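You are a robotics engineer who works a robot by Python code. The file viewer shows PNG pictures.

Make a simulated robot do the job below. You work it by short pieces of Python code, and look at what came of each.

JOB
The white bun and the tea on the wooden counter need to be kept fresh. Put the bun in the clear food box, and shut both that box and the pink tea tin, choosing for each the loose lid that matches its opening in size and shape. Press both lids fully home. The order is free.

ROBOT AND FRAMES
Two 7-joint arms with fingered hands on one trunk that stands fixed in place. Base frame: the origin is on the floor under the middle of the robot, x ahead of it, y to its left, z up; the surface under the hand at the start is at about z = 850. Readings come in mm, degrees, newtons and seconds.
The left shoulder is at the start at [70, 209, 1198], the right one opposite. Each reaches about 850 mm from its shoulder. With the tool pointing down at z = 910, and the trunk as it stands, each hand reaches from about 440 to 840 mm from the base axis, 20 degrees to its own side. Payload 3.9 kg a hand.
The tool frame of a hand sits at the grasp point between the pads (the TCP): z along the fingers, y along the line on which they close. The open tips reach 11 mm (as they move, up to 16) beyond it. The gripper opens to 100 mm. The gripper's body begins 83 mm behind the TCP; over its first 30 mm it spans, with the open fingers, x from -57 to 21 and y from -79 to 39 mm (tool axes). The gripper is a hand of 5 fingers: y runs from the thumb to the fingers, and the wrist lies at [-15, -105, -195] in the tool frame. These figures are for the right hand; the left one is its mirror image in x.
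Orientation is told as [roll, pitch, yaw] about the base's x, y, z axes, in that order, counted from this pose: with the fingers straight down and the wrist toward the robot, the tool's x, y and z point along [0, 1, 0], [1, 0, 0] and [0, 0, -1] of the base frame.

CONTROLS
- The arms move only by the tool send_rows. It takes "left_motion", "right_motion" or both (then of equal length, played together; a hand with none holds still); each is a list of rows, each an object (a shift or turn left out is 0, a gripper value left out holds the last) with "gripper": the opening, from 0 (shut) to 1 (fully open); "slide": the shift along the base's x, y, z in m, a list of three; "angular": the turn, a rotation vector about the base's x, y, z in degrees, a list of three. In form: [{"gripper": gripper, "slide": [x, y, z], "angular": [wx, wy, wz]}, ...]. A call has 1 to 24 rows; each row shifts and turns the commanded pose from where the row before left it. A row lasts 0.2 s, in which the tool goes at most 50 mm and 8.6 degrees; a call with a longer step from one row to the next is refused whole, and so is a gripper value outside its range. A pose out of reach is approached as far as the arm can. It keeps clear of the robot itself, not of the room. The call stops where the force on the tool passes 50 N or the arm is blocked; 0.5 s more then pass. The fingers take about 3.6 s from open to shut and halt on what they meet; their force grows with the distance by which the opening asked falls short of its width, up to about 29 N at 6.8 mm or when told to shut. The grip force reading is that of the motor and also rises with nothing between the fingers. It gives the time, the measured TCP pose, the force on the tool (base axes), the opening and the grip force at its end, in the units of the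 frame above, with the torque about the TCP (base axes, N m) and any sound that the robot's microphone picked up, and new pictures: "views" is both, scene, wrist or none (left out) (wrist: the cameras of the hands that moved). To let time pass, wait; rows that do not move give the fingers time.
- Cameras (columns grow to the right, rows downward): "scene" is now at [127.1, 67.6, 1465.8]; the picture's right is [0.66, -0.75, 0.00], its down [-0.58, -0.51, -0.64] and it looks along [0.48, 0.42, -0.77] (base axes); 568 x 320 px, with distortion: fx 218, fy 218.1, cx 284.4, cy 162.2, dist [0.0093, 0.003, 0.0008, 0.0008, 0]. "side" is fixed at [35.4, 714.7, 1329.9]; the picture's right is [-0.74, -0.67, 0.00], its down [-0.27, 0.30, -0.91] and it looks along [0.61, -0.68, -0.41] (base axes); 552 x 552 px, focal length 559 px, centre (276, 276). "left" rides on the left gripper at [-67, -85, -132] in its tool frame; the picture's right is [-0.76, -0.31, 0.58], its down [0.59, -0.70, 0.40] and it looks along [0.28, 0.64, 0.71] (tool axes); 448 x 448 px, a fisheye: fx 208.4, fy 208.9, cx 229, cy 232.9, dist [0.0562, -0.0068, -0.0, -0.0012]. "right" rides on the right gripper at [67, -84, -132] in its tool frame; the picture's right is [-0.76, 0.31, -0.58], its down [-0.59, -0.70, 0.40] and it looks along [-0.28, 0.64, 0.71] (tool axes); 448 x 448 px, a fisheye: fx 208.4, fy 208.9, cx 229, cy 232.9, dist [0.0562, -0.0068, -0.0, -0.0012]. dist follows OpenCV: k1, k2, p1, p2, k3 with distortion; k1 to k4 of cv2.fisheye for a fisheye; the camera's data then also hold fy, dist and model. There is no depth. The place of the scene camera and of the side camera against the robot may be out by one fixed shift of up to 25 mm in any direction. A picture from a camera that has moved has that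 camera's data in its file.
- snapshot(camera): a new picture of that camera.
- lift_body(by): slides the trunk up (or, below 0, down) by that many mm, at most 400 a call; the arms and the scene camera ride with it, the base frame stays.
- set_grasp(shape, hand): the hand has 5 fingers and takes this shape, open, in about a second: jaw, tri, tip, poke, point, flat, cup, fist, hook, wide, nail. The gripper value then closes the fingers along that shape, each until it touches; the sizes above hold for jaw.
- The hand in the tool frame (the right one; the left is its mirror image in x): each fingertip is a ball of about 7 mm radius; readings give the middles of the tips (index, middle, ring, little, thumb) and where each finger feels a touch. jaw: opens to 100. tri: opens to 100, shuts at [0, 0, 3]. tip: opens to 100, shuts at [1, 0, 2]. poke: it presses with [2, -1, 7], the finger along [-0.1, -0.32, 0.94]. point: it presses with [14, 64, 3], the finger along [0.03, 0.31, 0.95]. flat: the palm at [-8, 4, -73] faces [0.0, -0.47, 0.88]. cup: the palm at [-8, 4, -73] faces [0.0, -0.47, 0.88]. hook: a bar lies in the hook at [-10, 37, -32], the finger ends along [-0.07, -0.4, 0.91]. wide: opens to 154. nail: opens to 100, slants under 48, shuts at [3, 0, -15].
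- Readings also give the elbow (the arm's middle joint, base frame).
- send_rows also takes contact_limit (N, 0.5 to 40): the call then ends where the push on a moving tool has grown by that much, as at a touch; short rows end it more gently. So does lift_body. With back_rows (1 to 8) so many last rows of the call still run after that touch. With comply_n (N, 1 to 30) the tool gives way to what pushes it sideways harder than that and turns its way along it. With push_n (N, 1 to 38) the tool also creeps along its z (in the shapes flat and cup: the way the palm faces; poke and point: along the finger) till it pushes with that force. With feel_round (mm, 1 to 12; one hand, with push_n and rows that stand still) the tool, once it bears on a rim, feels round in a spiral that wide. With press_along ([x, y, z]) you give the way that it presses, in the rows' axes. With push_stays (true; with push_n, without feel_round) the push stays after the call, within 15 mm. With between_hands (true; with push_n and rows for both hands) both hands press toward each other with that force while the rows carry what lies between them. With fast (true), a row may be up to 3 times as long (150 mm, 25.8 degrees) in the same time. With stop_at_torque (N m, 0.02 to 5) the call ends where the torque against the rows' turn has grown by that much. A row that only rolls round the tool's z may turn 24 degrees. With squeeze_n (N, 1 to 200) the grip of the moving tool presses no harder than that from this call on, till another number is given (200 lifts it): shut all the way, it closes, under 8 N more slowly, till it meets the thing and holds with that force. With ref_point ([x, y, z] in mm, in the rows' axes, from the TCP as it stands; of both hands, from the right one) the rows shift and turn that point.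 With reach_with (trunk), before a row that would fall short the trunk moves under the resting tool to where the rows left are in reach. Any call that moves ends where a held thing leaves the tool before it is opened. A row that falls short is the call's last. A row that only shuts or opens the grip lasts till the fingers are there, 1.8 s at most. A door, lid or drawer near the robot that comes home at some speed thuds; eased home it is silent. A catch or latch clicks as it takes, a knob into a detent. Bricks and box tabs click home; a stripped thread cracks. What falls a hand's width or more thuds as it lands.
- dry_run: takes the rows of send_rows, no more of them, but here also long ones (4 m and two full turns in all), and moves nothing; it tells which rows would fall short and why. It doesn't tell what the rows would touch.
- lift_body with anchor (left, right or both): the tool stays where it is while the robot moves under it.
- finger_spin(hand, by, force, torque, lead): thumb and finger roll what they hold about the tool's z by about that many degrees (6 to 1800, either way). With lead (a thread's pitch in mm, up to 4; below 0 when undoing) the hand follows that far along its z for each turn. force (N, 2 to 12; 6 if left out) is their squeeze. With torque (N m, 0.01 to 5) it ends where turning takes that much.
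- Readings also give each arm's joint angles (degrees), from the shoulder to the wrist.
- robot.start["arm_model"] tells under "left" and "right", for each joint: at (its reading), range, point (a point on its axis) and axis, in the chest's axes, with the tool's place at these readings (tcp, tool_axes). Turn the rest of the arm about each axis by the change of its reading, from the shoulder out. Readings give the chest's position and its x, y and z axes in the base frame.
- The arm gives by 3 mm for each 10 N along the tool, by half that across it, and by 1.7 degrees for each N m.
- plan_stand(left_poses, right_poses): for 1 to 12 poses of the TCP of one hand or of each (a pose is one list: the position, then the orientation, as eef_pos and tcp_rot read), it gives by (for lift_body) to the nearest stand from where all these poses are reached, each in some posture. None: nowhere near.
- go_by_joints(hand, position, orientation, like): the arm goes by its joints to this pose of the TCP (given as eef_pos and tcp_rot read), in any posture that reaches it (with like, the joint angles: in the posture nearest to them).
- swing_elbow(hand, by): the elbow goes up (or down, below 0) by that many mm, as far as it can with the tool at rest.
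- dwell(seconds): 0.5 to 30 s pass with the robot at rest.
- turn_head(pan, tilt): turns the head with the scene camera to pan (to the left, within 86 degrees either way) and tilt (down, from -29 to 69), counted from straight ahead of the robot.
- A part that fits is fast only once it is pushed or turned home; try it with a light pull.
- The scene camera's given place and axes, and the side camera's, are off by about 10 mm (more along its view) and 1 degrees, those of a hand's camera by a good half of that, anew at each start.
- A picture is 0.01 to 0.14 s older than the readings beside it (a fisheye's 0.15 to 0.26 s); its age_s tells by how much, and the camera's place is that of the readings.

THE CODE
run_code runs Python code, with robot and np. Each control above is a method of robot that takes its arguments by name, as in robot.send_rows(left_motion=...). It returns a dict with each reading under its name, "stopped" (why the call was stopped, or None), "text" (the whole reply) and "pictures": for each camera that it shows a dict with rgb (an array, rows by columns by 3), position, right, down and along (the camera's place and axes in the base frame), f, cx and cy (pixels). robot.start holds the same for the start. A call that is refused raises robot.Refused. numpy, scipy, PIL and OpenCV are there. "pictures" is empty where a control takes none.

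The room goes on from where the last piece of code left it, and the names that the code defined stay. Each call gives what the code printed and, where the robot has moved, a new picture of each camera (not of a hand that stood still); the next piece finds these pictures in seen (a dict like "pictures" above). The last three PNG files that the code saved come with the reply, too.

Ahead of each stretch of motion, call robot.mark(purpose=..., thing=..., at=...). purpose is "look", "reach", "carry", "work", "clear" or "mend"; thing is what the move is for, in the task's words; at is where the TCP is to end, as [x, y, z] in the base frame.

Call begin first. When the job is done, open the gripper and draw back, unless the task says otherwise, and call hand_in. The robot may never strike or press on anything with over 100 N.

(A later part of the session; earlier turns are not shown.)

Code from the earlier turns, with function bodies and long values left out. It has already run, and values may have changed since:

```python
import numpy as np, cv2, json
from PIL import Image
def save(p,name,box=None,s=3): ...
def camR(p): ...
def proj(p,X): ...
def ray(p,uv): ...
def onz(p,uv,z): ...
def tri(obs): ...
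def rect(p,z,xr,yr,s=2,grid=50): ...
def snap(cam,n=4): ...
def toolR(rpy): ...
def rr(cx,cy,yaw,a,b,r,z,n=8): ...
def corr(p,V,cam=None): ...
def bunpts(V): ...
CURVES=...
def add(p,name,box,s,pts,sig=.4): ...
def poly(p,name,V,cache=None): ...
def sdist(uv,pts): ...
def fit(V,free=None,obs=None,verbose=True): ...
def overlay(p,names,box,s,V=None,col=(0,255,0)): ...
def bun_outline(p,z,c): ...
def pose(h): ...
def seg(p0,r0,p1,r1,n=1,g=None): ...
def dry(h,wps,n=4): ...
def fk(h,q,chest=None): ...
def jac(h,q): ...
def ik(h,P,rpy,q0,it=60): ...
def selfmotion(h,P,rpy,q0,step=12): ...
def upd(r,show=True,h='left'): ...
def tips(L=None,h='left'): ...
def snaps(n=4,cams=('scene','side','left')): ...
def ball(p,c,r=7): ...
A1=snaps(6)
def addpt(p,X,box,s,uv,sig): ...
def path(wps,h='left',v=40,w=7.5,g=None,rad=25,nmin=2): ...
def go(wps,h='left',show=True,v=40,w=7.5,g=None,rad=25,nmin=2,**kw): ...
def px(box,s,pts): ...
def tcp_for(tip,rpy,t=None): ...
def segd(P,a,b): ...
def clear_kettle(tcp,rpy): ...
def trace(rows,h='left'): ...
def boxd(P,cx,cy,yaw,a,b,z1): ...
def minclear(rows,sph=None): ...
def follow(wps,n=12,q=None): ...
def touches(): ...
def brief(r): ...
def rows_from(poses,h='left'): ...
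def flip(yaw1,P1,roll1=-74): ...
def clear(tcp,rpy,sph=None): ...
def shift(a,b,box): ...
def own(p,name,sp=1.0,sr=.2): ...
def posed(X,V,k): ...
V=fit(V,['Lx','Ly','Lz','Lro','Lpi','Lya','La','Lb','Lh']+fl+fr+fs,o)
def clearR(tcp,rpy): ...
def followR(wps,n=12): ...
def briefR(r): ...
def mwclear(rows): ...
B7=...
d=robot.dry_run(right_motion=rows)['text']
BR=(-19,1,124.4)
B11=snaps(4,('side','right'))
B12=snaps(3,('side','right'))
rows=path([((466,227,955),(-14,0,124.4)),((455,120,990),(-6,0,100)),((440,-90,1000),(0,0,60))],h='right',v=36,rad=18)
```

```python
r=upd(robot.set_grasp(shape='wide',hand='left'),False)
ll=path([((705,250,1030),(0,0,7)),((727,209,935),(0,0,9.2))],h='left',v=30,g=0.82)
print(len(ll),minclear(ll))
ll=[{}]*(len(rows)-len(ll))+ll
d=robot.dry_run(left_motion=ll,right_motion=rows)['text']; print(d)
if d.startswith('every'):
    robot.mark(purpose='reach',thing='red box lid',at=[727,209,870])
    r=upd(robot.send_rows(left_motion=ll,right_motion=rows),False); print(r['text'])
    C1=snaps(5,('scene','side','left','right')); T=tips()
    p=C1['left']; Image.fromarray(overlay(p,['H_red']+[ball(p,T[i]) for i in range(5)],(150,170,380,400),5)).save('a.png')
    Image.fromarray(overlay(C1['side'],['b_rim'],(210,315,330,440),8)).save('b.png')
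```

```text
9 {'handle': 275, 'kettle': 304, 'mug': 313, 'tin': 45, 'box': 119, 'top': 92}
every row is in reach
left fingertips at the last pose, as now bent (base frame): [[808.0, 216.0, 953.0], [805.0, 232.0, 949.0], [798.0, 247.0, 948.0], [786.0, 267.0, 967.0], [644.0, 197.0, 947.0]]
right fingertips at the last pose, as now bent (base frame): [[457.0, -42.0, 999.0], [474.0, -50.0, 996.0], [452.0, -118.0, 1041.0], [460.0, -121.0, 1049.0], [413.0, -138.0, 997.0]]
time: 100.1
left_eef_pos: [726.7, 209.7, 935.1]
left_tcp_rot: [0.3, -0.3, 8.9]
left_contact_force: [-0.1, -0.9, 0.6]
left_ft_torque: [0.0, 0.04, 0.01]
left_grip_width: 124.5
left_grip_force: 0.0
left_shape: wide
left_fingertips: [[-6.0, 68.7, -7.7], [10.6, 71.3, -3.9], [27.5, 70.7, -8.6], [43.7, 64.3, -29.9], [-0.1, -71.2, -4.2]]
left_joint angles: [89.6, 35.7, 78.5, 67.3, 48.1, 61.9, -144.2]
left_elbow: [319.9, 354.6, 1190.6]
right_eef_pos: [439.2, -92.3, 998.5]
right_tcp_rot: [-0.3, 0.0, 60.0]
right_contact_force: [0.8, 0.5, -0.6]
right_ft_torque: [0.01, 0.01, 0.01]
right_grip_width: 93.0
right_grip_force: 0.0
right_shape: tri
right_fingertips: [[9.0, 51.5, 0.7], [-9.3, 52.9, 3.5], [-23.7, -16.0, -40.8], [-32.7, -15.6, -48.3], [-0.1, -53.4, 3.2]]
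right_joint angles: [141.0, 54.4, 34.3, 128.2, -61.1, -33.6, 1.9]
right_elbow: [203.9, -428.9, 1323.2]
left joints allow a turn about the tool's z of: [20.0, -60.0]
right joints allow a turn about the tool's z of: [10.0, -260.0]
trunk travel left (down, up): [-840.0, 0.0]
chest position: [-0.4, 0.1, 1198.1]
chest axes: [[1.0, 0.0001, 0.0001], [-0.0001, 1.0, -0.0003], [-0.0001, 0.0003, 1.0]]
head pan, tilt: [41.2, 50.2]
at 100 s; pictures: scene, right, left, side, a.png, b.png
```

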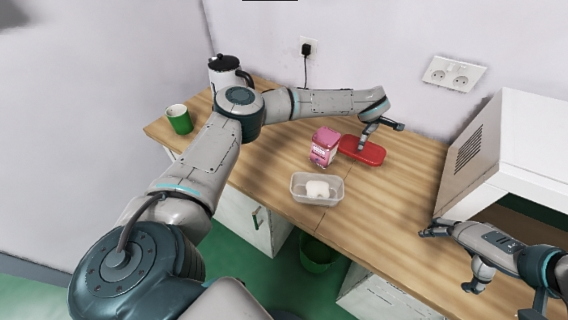

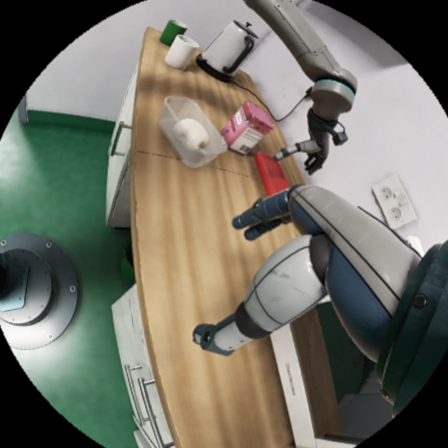

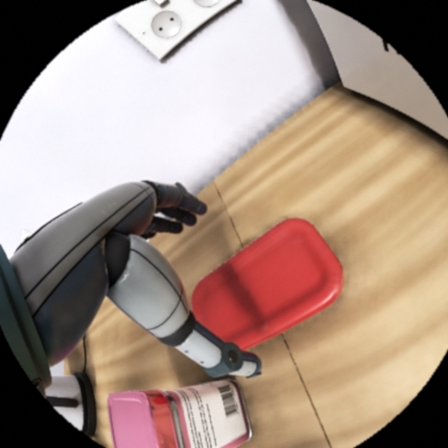

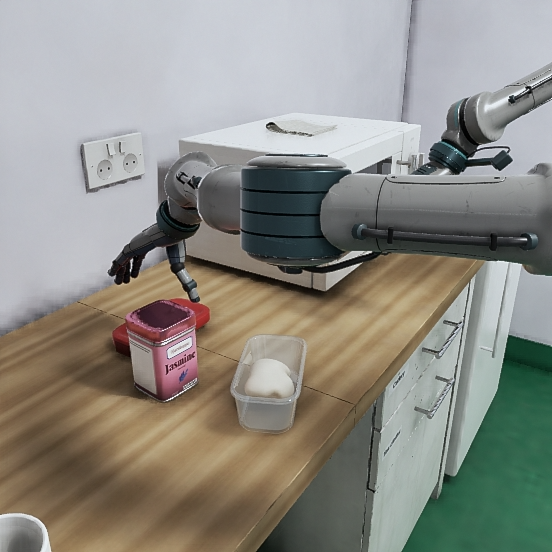

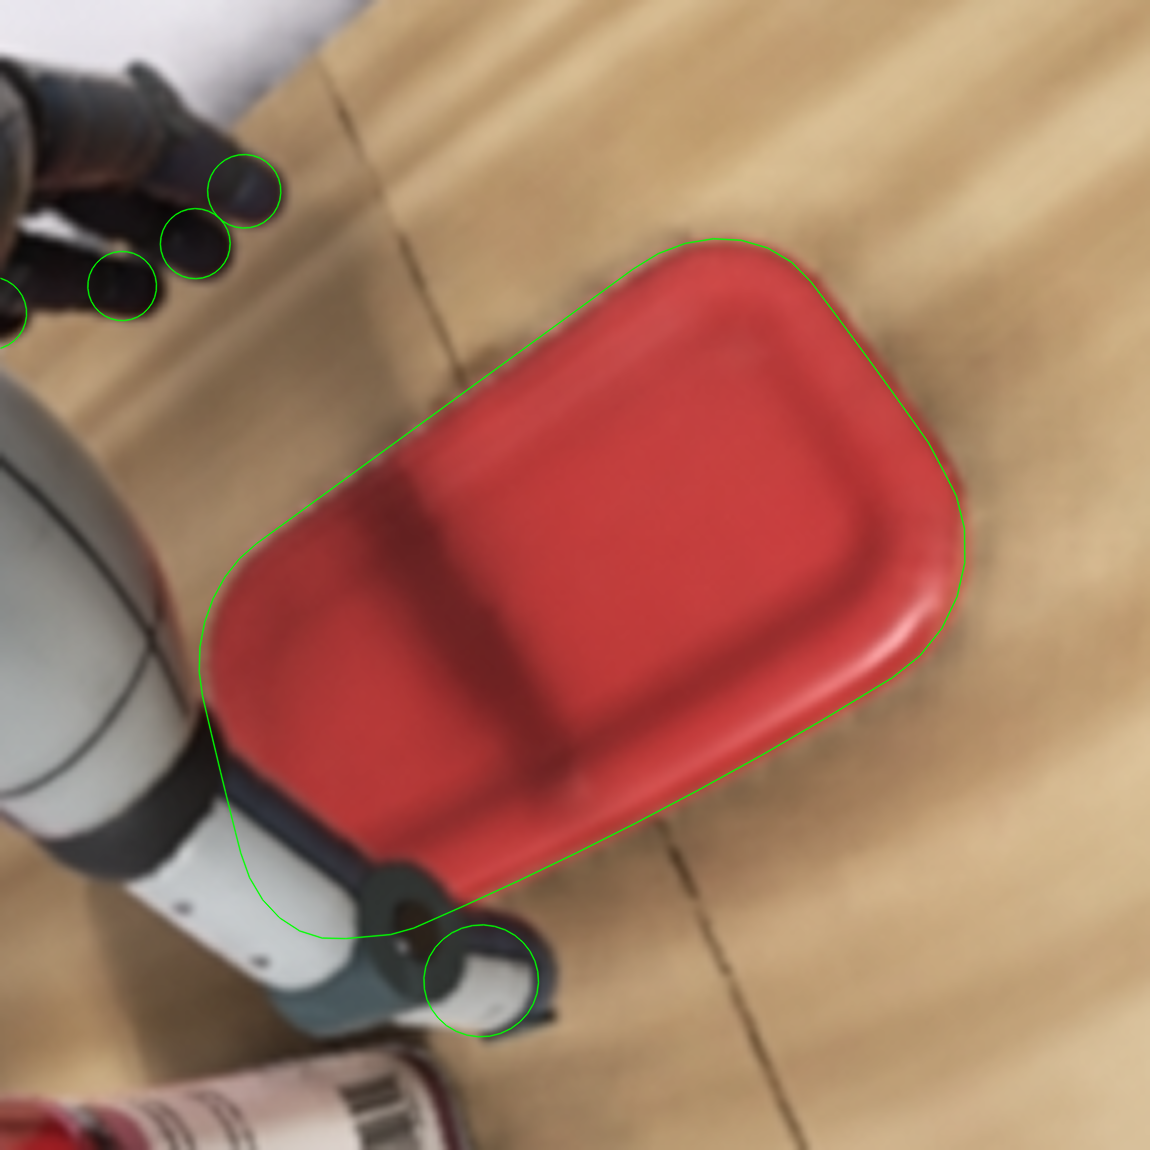

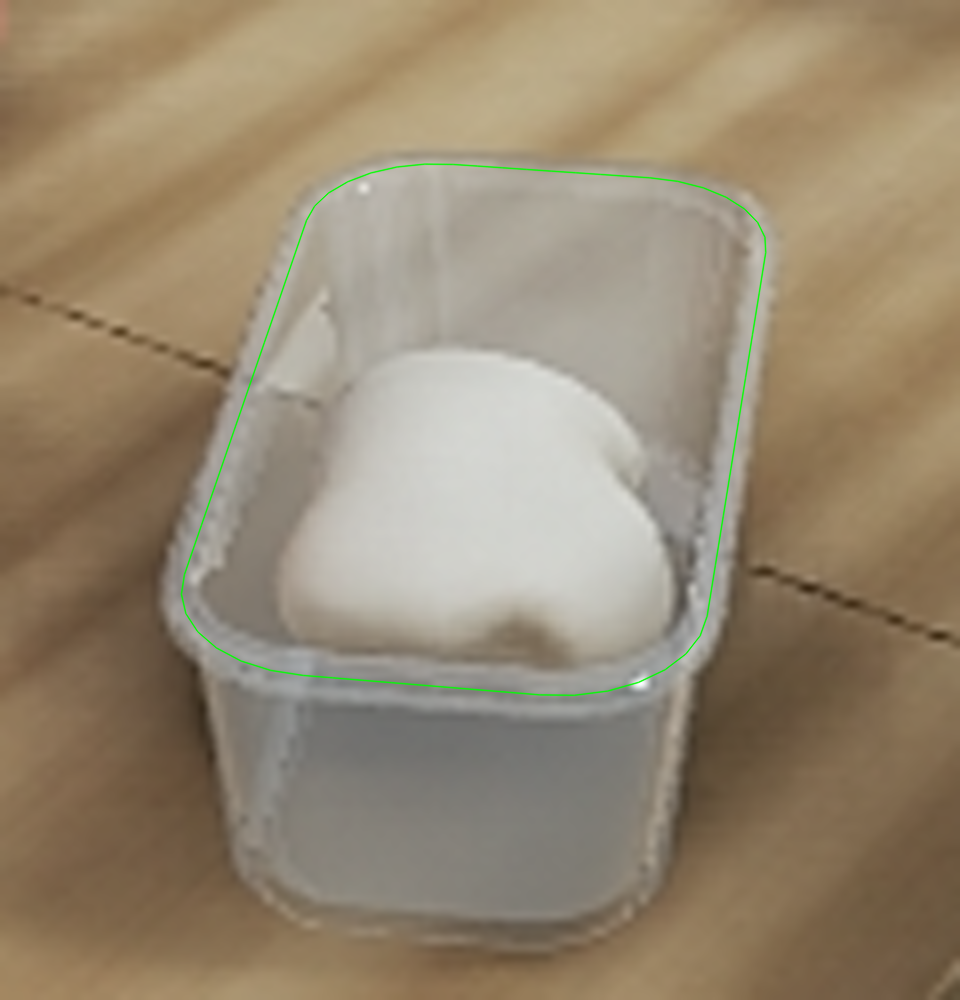

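```python
sdc=corr(C1['side'],V); ax=np.array([np.cos(np.radians(-55.6)),np.sin(np.radians(-55.6))])
for z in (890,895,900,905,910): print(z,(onz(sdc,px((210,315),8,[(450,349)]),z)[0,:2]-[V['bx'],V['by']])@ax)
CURVES['r_top']=lambda V:rr(V['rx'],V['ry'],V['ryaw'],V['ra'],V['rb'],V['rr'],V['z0']+V['rh']-1.5)
CURVES['r_bot']=lambda V:rr(V['rx'],V['ry'],V['ryaw'],V['ra'],V['rb'],V['rr'],V['z0']+V['rh']-V['rs'])
Image.fromarray(overlay(B7['right'],['r_top','r_bot'],(225,360,335,448),10)).save('a.png')
Image.fromarray(overlay(C1['right'],['b_rim','r_top','r_bot'],(150,85,300,205),9)).save('b.png')
Image.fromarray(overlay(A1['side'],['r_top','r_bot'],(100,290,220,365),12)).save('c.png')
```

```text
890 44.37363508062391
895 36.62147005100246
900 28.86930502138105
905 21.117139991759544
910 13.364974962138087
at 100 s; pictures: a.png, b.png, c.png
```

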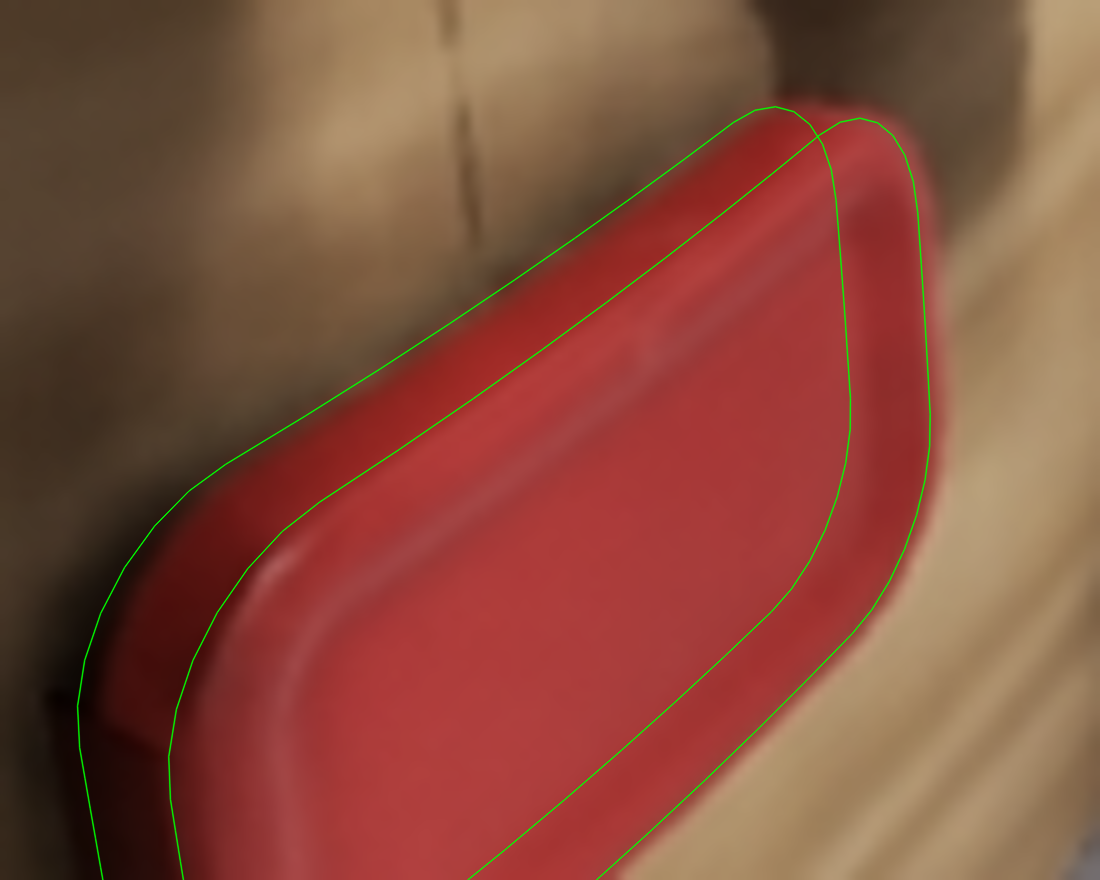

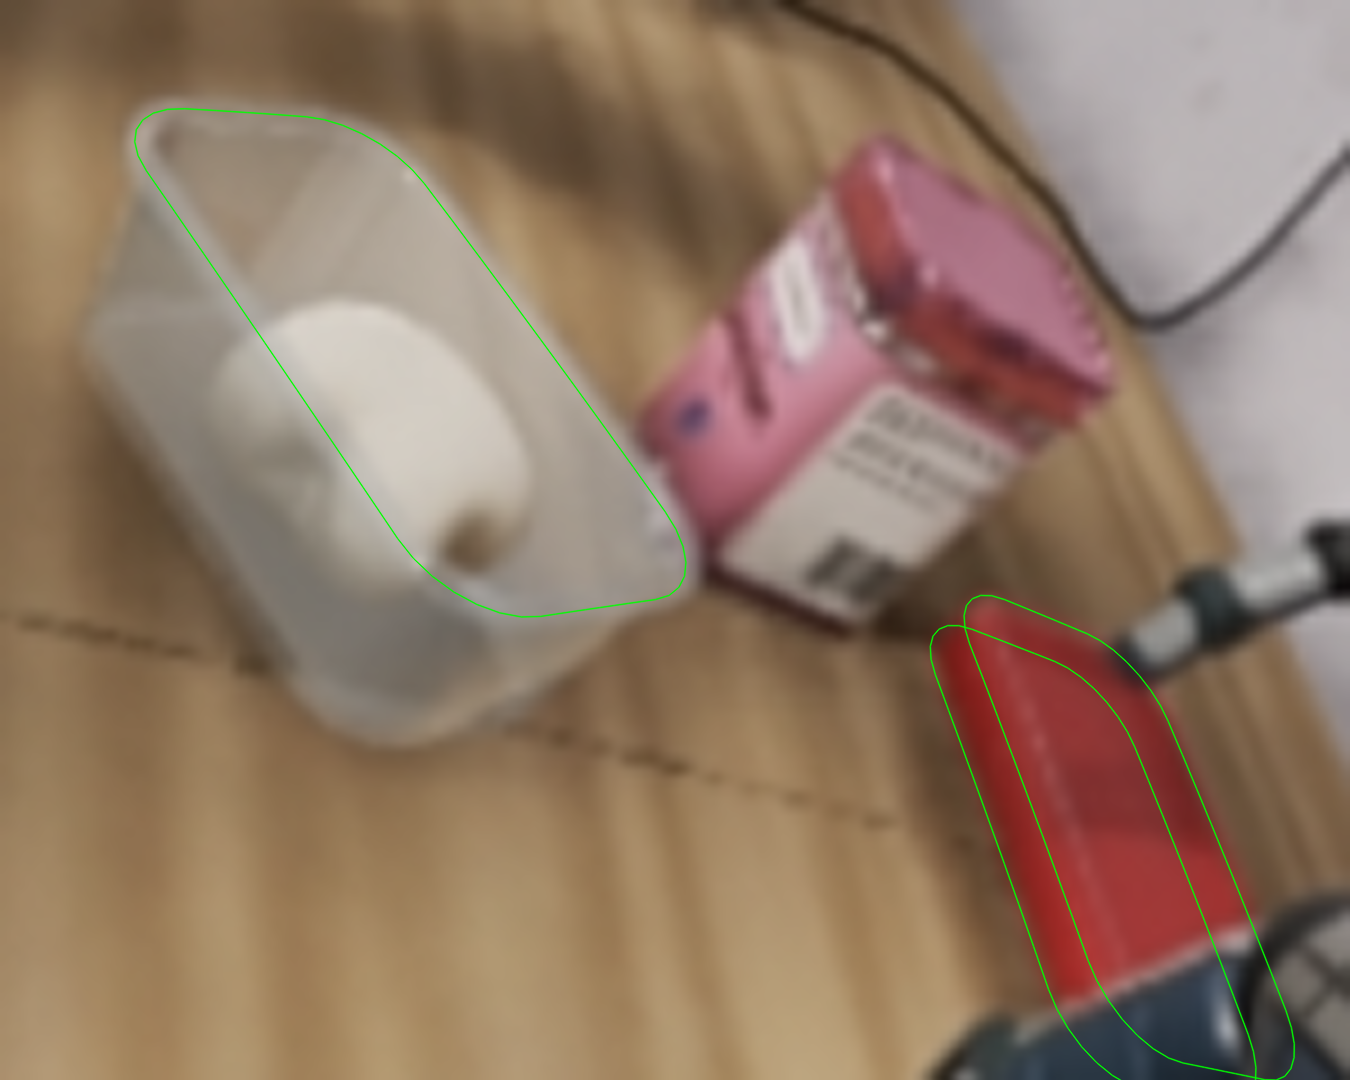

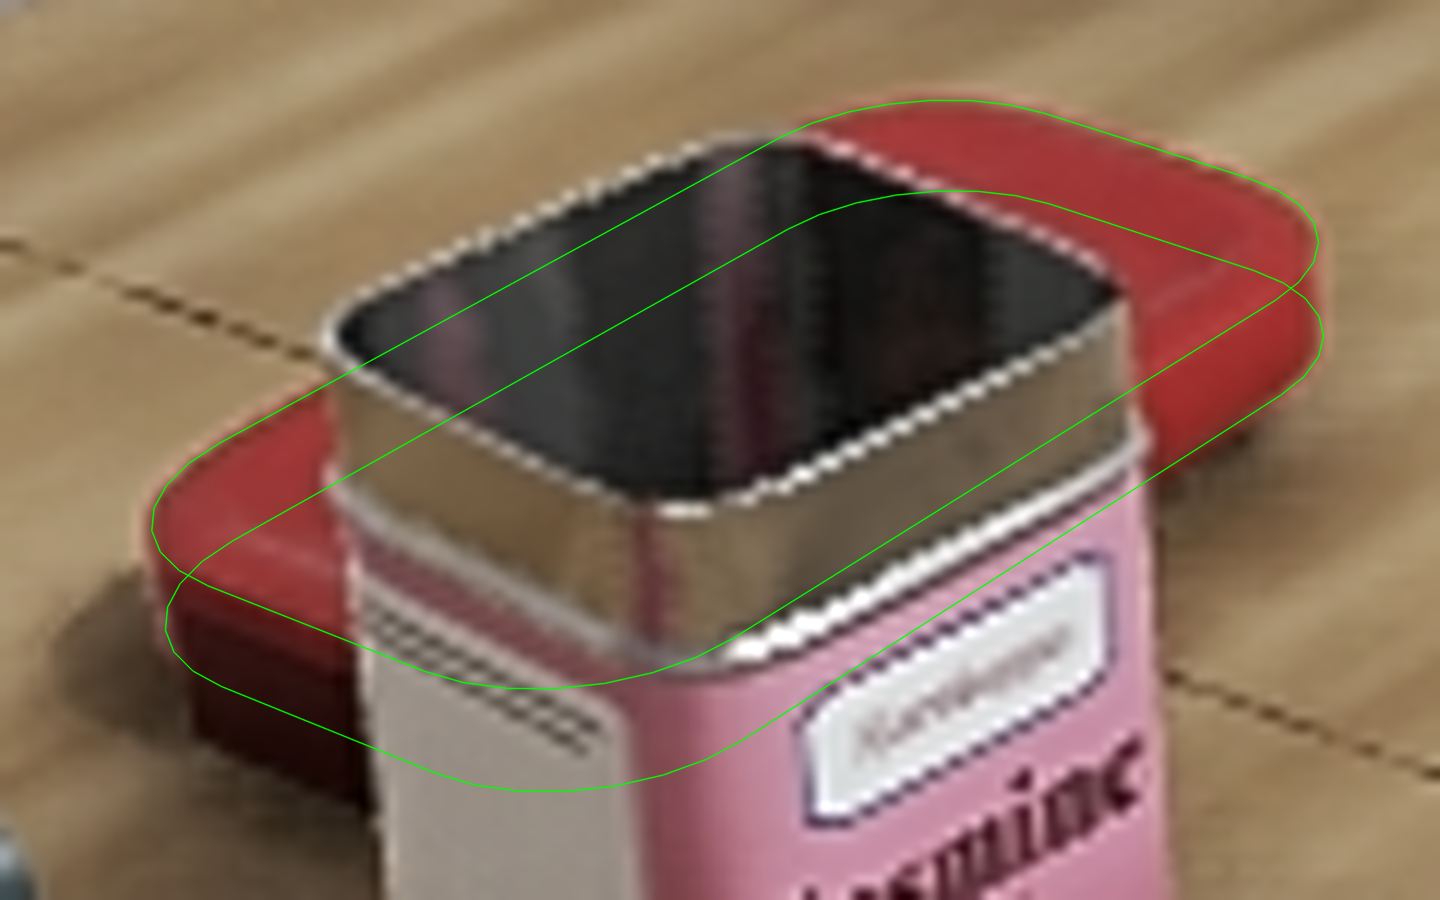

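```python
ya=V['ryaw']; lft=np.array([-np.sin(np.radians(ya)),np.cos(np.radians(ya))])
G=np.r_[np.array([V['rx'],V['ry']])-5.5*lft,871.5]; GR=(0,0,ya)
rows=path([(G+[0,0,30],GR),(G,GR)],v=20,g=0.78); print(minclear(rows))
r=brief(robot.send_rows(left_motion=rows)); print(tips())
C2=snaps(4,('left',))
r=brief(robot.send_rows(left_motion=[{'gripper':0.55}],squeeze_n=8)); T=tips(); print(T)
C3=snaps(4,('left','right','scene'))
Image.fromarray(np.hstack([overlay(C['left'],['r_top','r_bot'],(130,150,360,380),4) for C in(C2,C3)])).save('a.png')
```

```text
{'handle': 388, 'kettle': 420, 'mug': 374, 'tin': 30, 'box': 111, 'top': 29}
101.4 [727.4, 206.7, 870.9] [0.0, 0.1, 9.4] F [0.6, 0.0, 0.3] None w 118.8 g 0.2 
   tips [[-5.4, 66.0, -5.1], [11.1, 66.7, -1.3], [27.8, 68.2, -6.2], [42.5, 63.5, -27.9], [-0.2, -68.2, -2.4]] 
   touch None None None
[[793.4 212.2 875.9]
 [791.4 228.5 872.1]
 [790.2 245.3 877. ]
 [783.2 259.  898.7]
 [660.2 195.4 873.4]]
102.7 [726.1, 207.7, 873.3] [0.0, 0.1, 9.3] F [-0.1, 0.9, 1.9] [0.03, -0.1, 0.35] w 97.2 g 8.3 
   tips [[-6.1, 53.1, 1.0], [11.2, 50.8, 4.4], [26.6, 50.5, -0.7], [43.5, 45.5, -17.7], [-1.2, -57.4, 1.9]] 
   touch [[-6.9, 45.7, -5.6], [11.5, 45.1, 2.9], [26.6, 45.2, -3.2], None, [-1.1, -51.8, 2.7]] None None
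[[779.5 210.3 872.2]
 [774.4 227.  868.8]
 [771.6 242.1 873.9]
 [764.  258.  890.9]
 [669.6 197.2 871.5]]
at 103 s; pictures: scene, left, side, a.png
```

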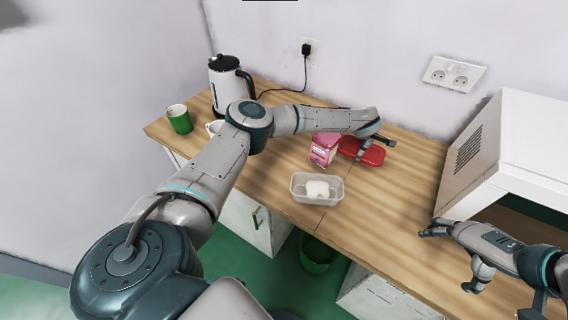

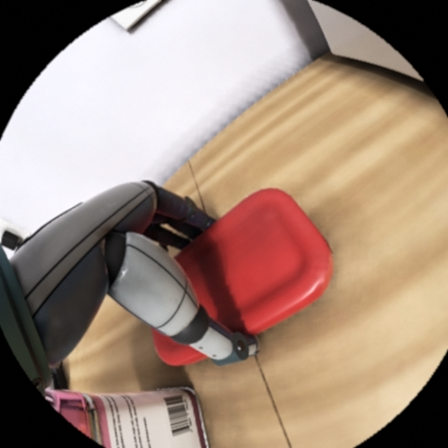

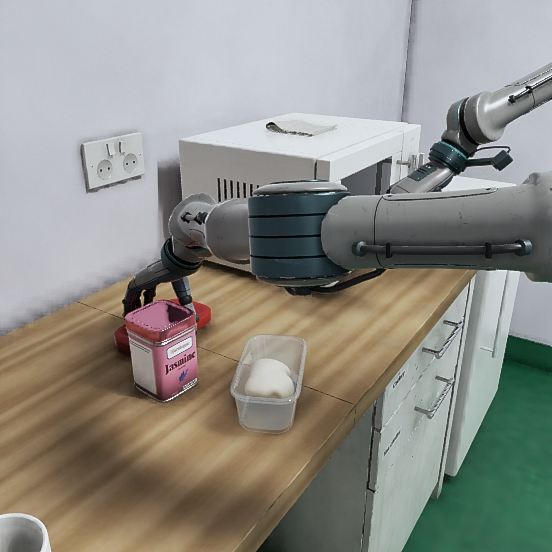

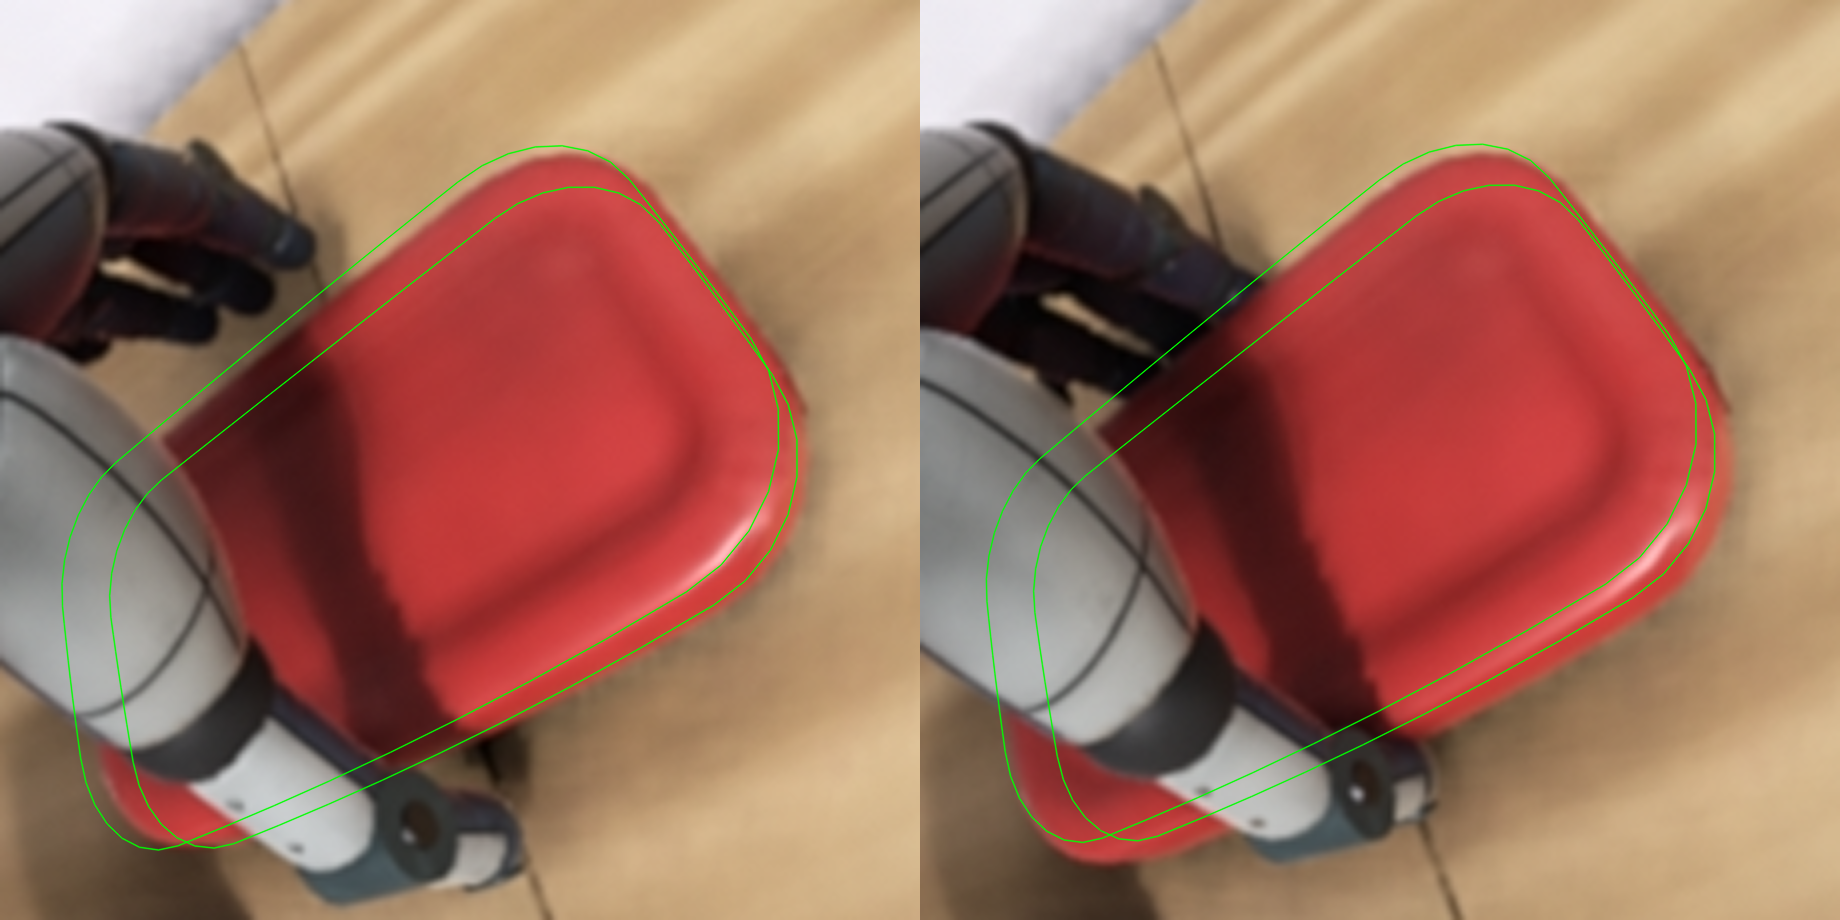

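```python
robot.mark(purpose='carry',thing='red box lid',at=[470,224,908])
r=brief(robot.send_rows(left_motion=[{'slide':[0,0,0.004]},{'slide':[0,-0.002,0.008]},{'slide':[0,-0.002,0.005]}]))
C4=snaps(4,('left','side'))
Image.fromarray(np.hstack([overlay(C['left'],[],(130,150,360,380),4) for C in(C3,C4)])).save('a.png')
print([shift(C3['left'],C4['left'],b) for b in [(250,180,300,210),(315,245,340,295),(150,335,200,370)]])
RS=[((x+5,y-3,z),2) for x in(-84,-60,-30,0,30,60,84) for y in((-25,0,25) if abs(x)>80 else(-48,0,48)) for z in(-5,22)]
rows=path([((700,150,935),(0,0,14)),((590,120,950),(0,0,24)),((470,224,950),(0,0,34.4)),((470,224,941),(0,0,34.4))],v=24,w=5,rad=25)
print(len(rows),minclear(rows),minclear(rows,RS),minclear(rows[:-3],RS)); print(robot.dry_run(left_motion=rows)['text'])
```

```text
103.7 [728.5, 202.0, 888.6] [0.0, 0.1, 9.4] F [0.0, 0.1, -1.1] None w 96.8 g 7.7 
   tips [[-6.4, 50.9, 1.4], [10.6, 49.8, 4.4], [26.7, 50.2, 0.2], [43.5, 45.5, -17.7], [0.3, -58.6, 2.4]] 
   touch [[-6.3, 44.6, -4.5], [11.4, 45.4, 3.6], [27.0, 45.6, -2.2], None, [0.3, -52.6, 0.1]] None None
[[0.3700000047683716, 1.440000057220459], [-0.8700000047683716, 2.809999942779541], [0.6800000071525574, -0.05999999865889549]]
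17 {'handle': 379, 'kettle': 403, 'mug': 288, 'tin': 46, 'box': 37, 'top': 53} {'handle': 354, 'kettle': 387, 'mug': 259, 'tin': 19, 'box': 5, 'top': 21} {'handle': 367, 'kettle': 404, 'mug': 288, 'tin': 19, 'box': 12, 'top': 21}
every row is in reach
left fingertips at the last pose, as now bent (base frame): [[515.0, 249.0, 939.0], [505.0, 263.0, 936.0], [495.0, 276.0, 940.0], [483.0, 287.0, 957.0], [422.0, 193.0, 938.0]]
at 104 s; pictures: scene, left, side, a.png
```

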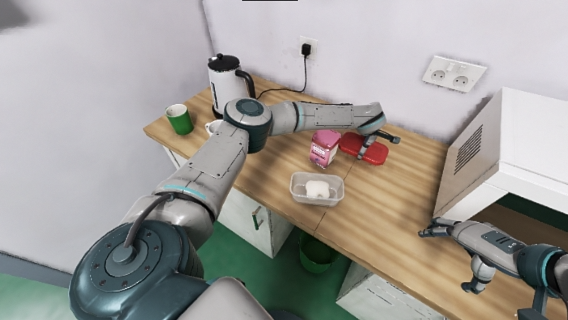

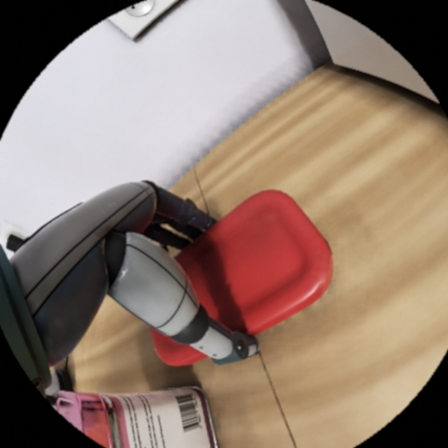

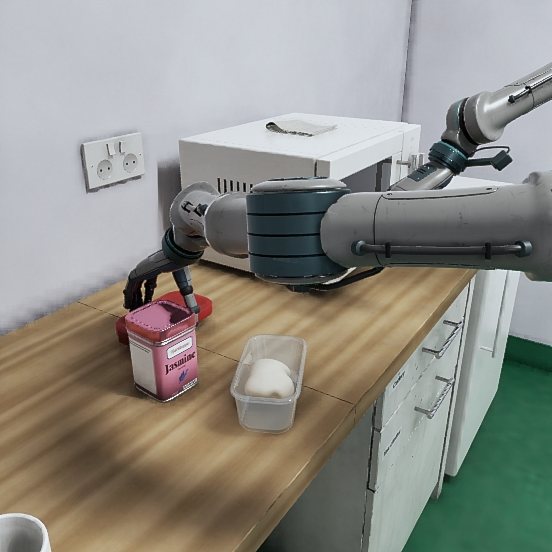

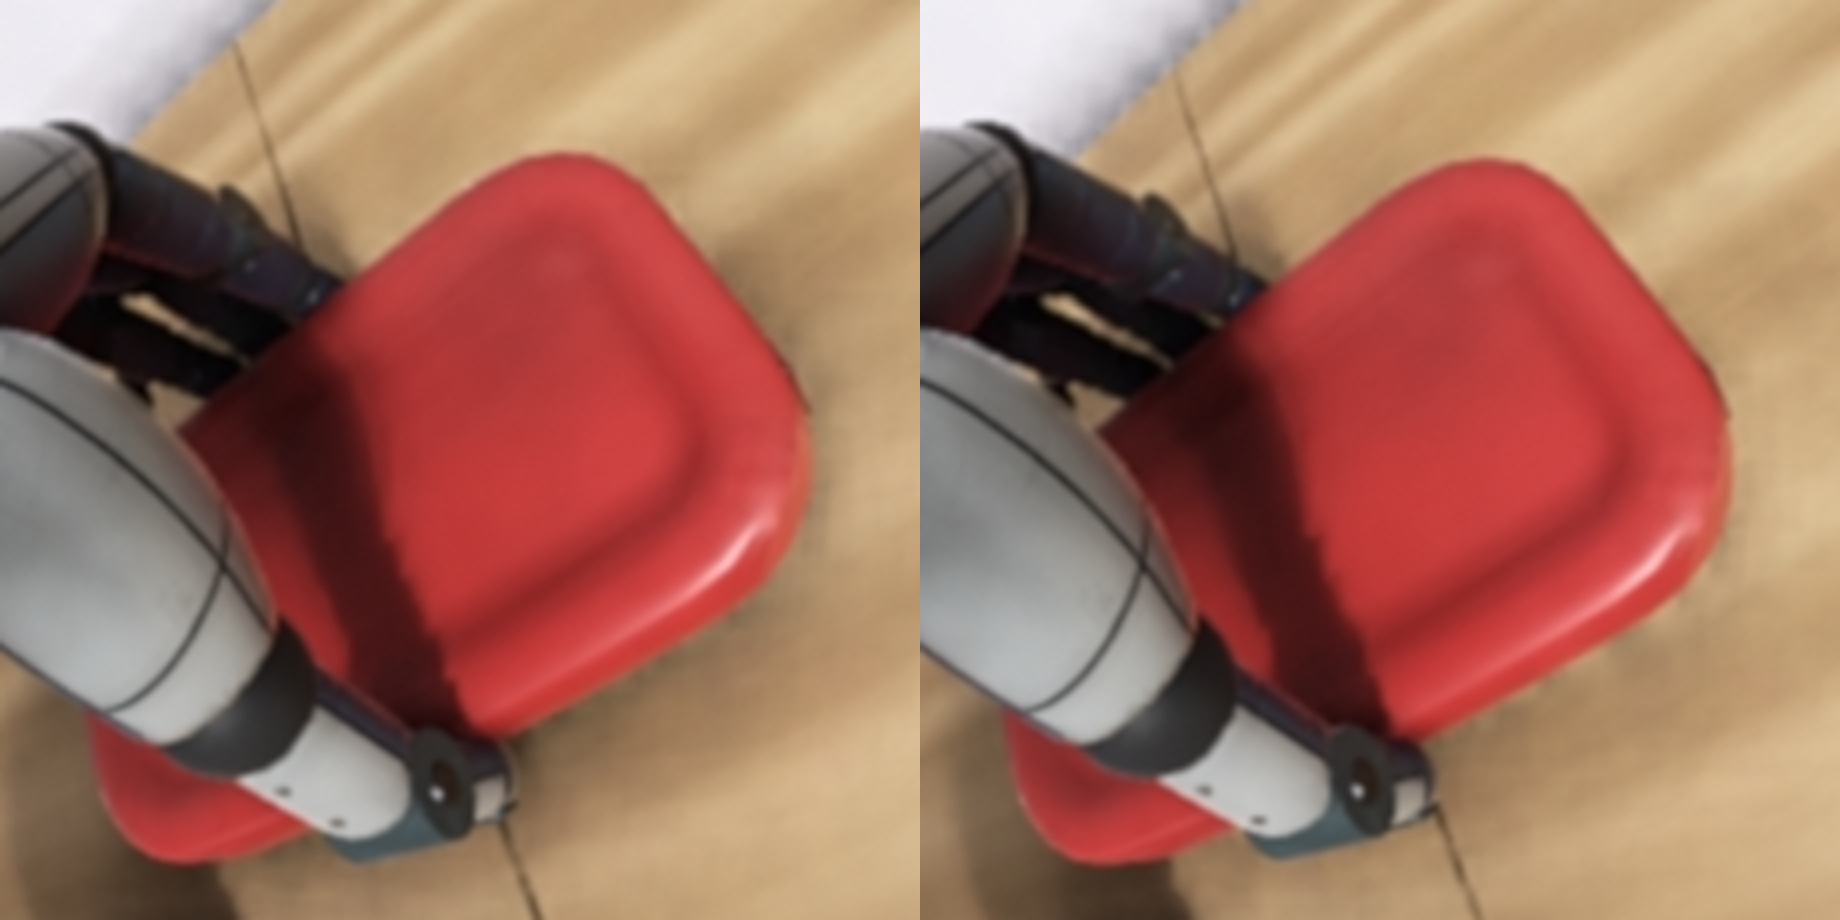

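```python
r=brief(robot.send_rows(left_motion=rows)); print(r['left_elbow'],r['left_joint angles'])
C5=snaps(6,('left','side','right','scene'))
Image.fromarray(overlay(C5['left'],[],(140,170,370,400),5)).save('a.png')
Image.fromarray(overlay(C5['side'],[],(210,290,330,440),8)).save('b.png')
Image.fromarray(np.hstack([overlay(C5['right'],[],(150,75,250,175),9),overlay(C5['scene'],[],(280,145,355,220),12)])).save('c.png')
```

```text
107.5 [469.3, 224.7, 941.0] [0.0, 0.0, 34.2] F [-0.5, -0.6, -0.6] None w 97.2 g 8.1 
   tips [[-6.4, 50.9, 1.4], [10.6, 49.8, 4.4], [26.7, 50.2, 0.2], [43.5, 45.5, -17.7], [0.3, -58.6, 2.4]] 
   touch [[-6.9, 45.3, -3.8], [11.4, 43.2, 4.1], [26.7, 44.3, -1.0], None, [0.5, -53.7, 2.2]] None None
[208.9, 462.7, 1222.0] [105.8, 65.8, 61.4, 131.9, 17.4, 100.7, -105.0]
at 108 s; pictures: scene, left, side, a.png, b.png, c.png
```

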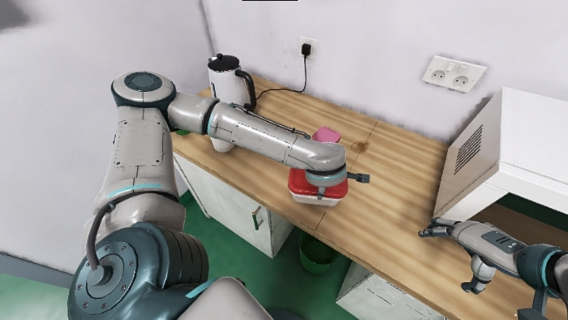

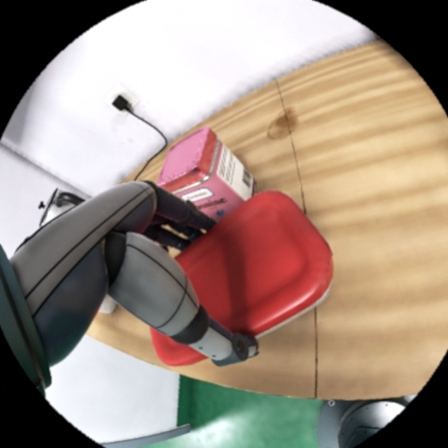

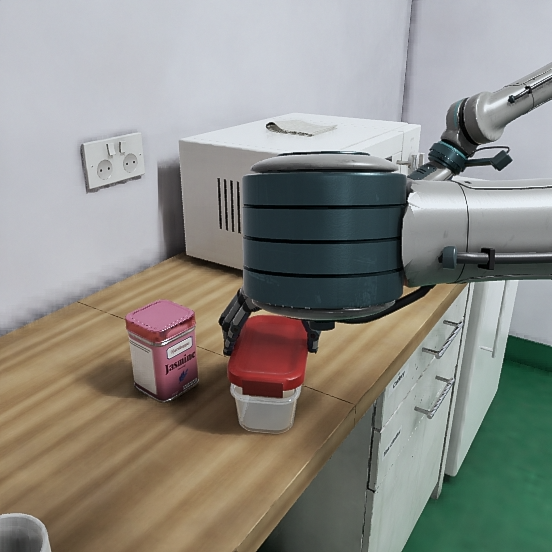

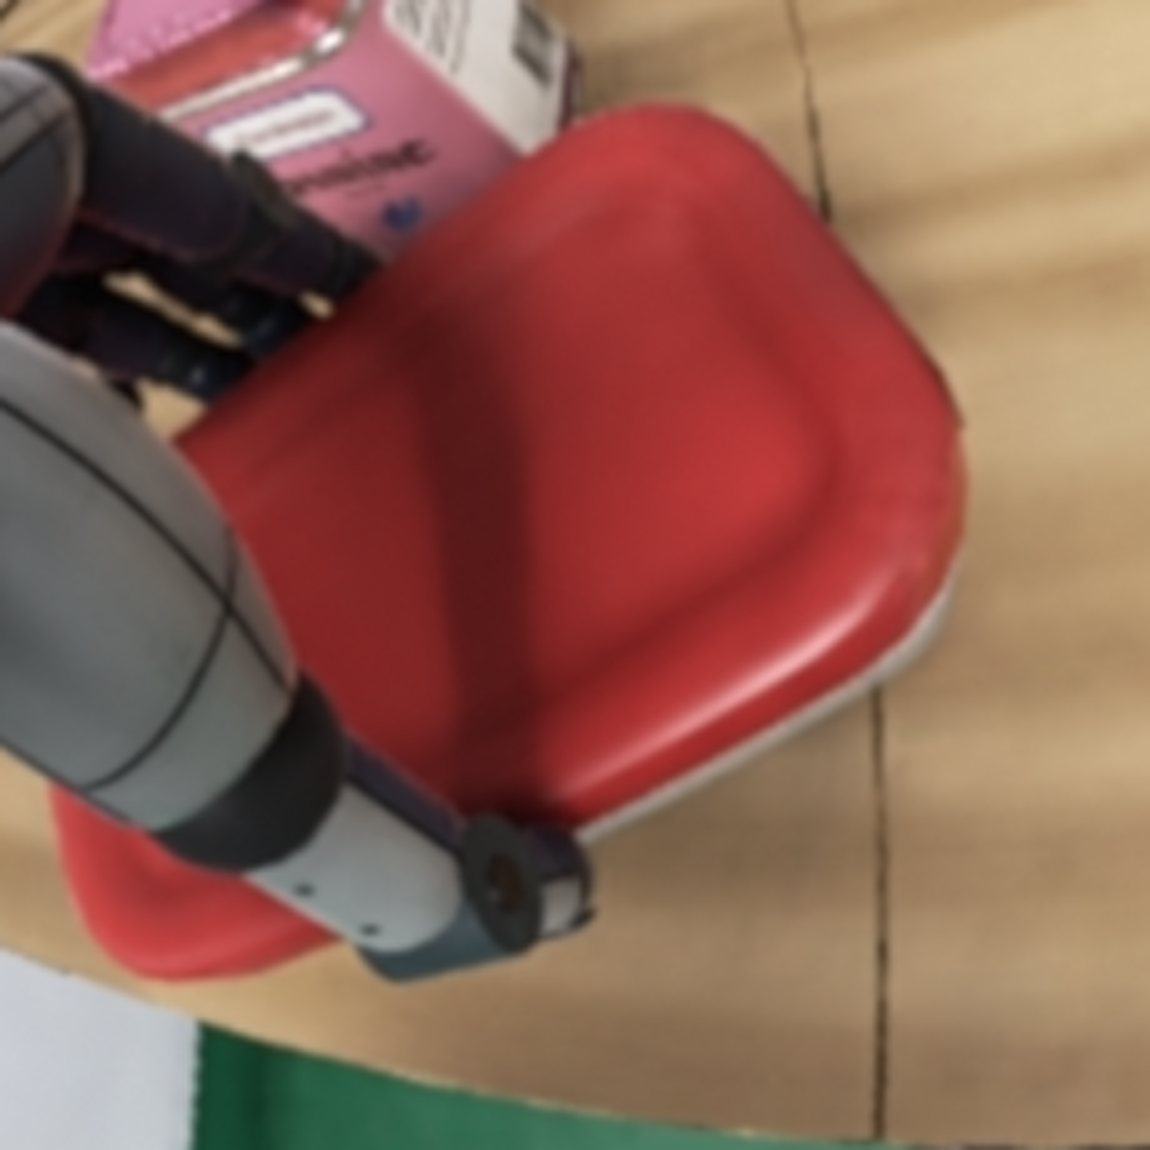

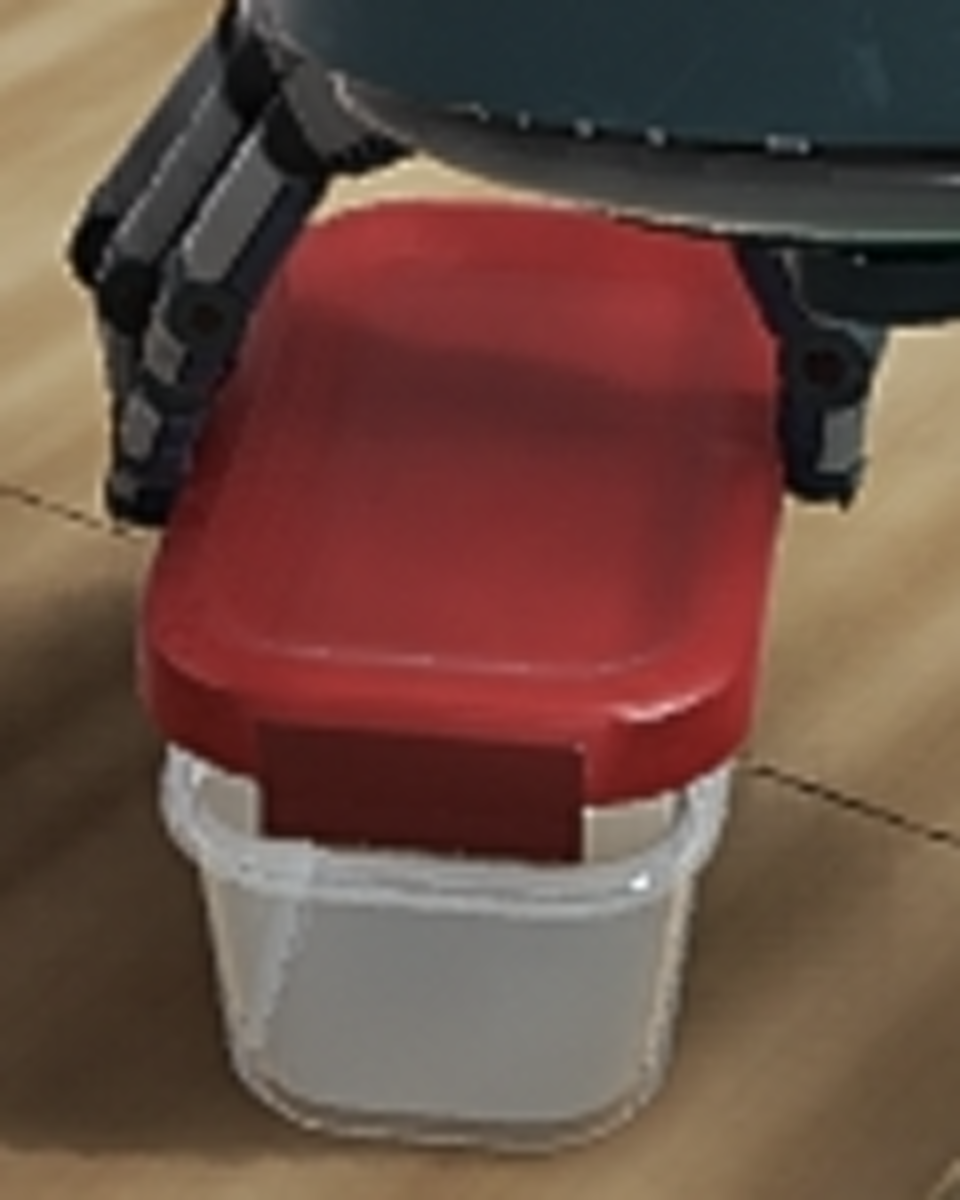

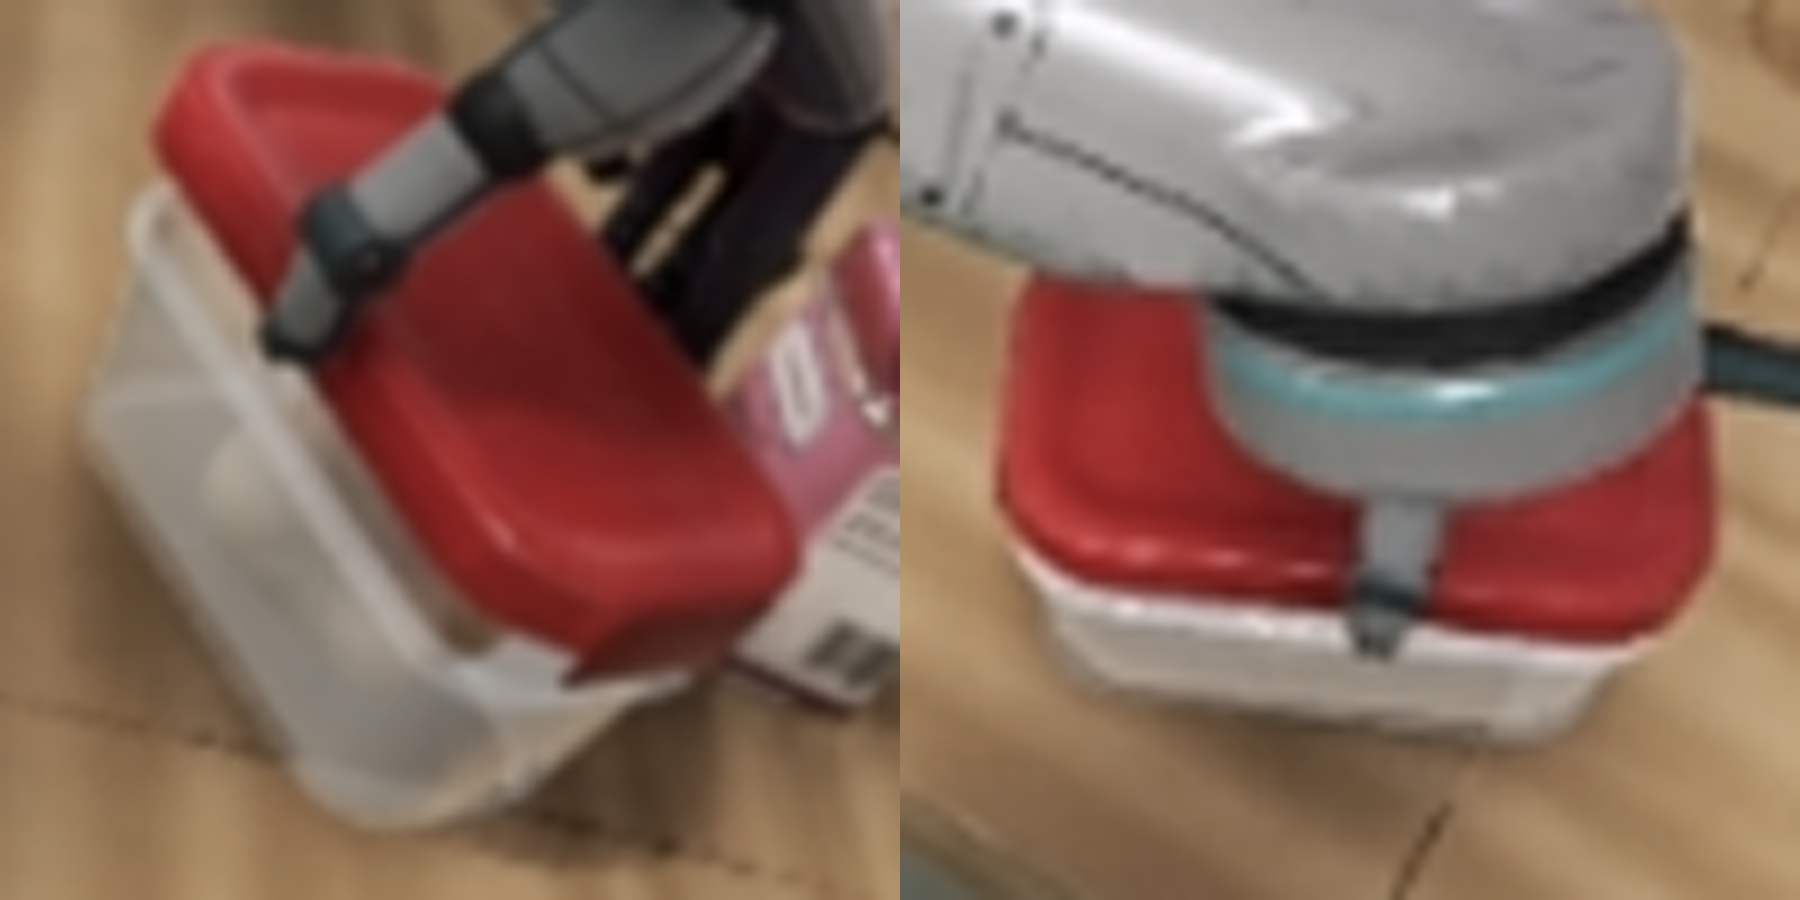

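```python
save(C5['left'],'a.png',(140,170,360,390),5)
save(C5['side'],'b.png',(210,290,340,400),8)
save(C5['right'],'c.png',(150,75,260,185),9)
```

```text
at 108 s; pictures: a.png, b.png, c.png
```

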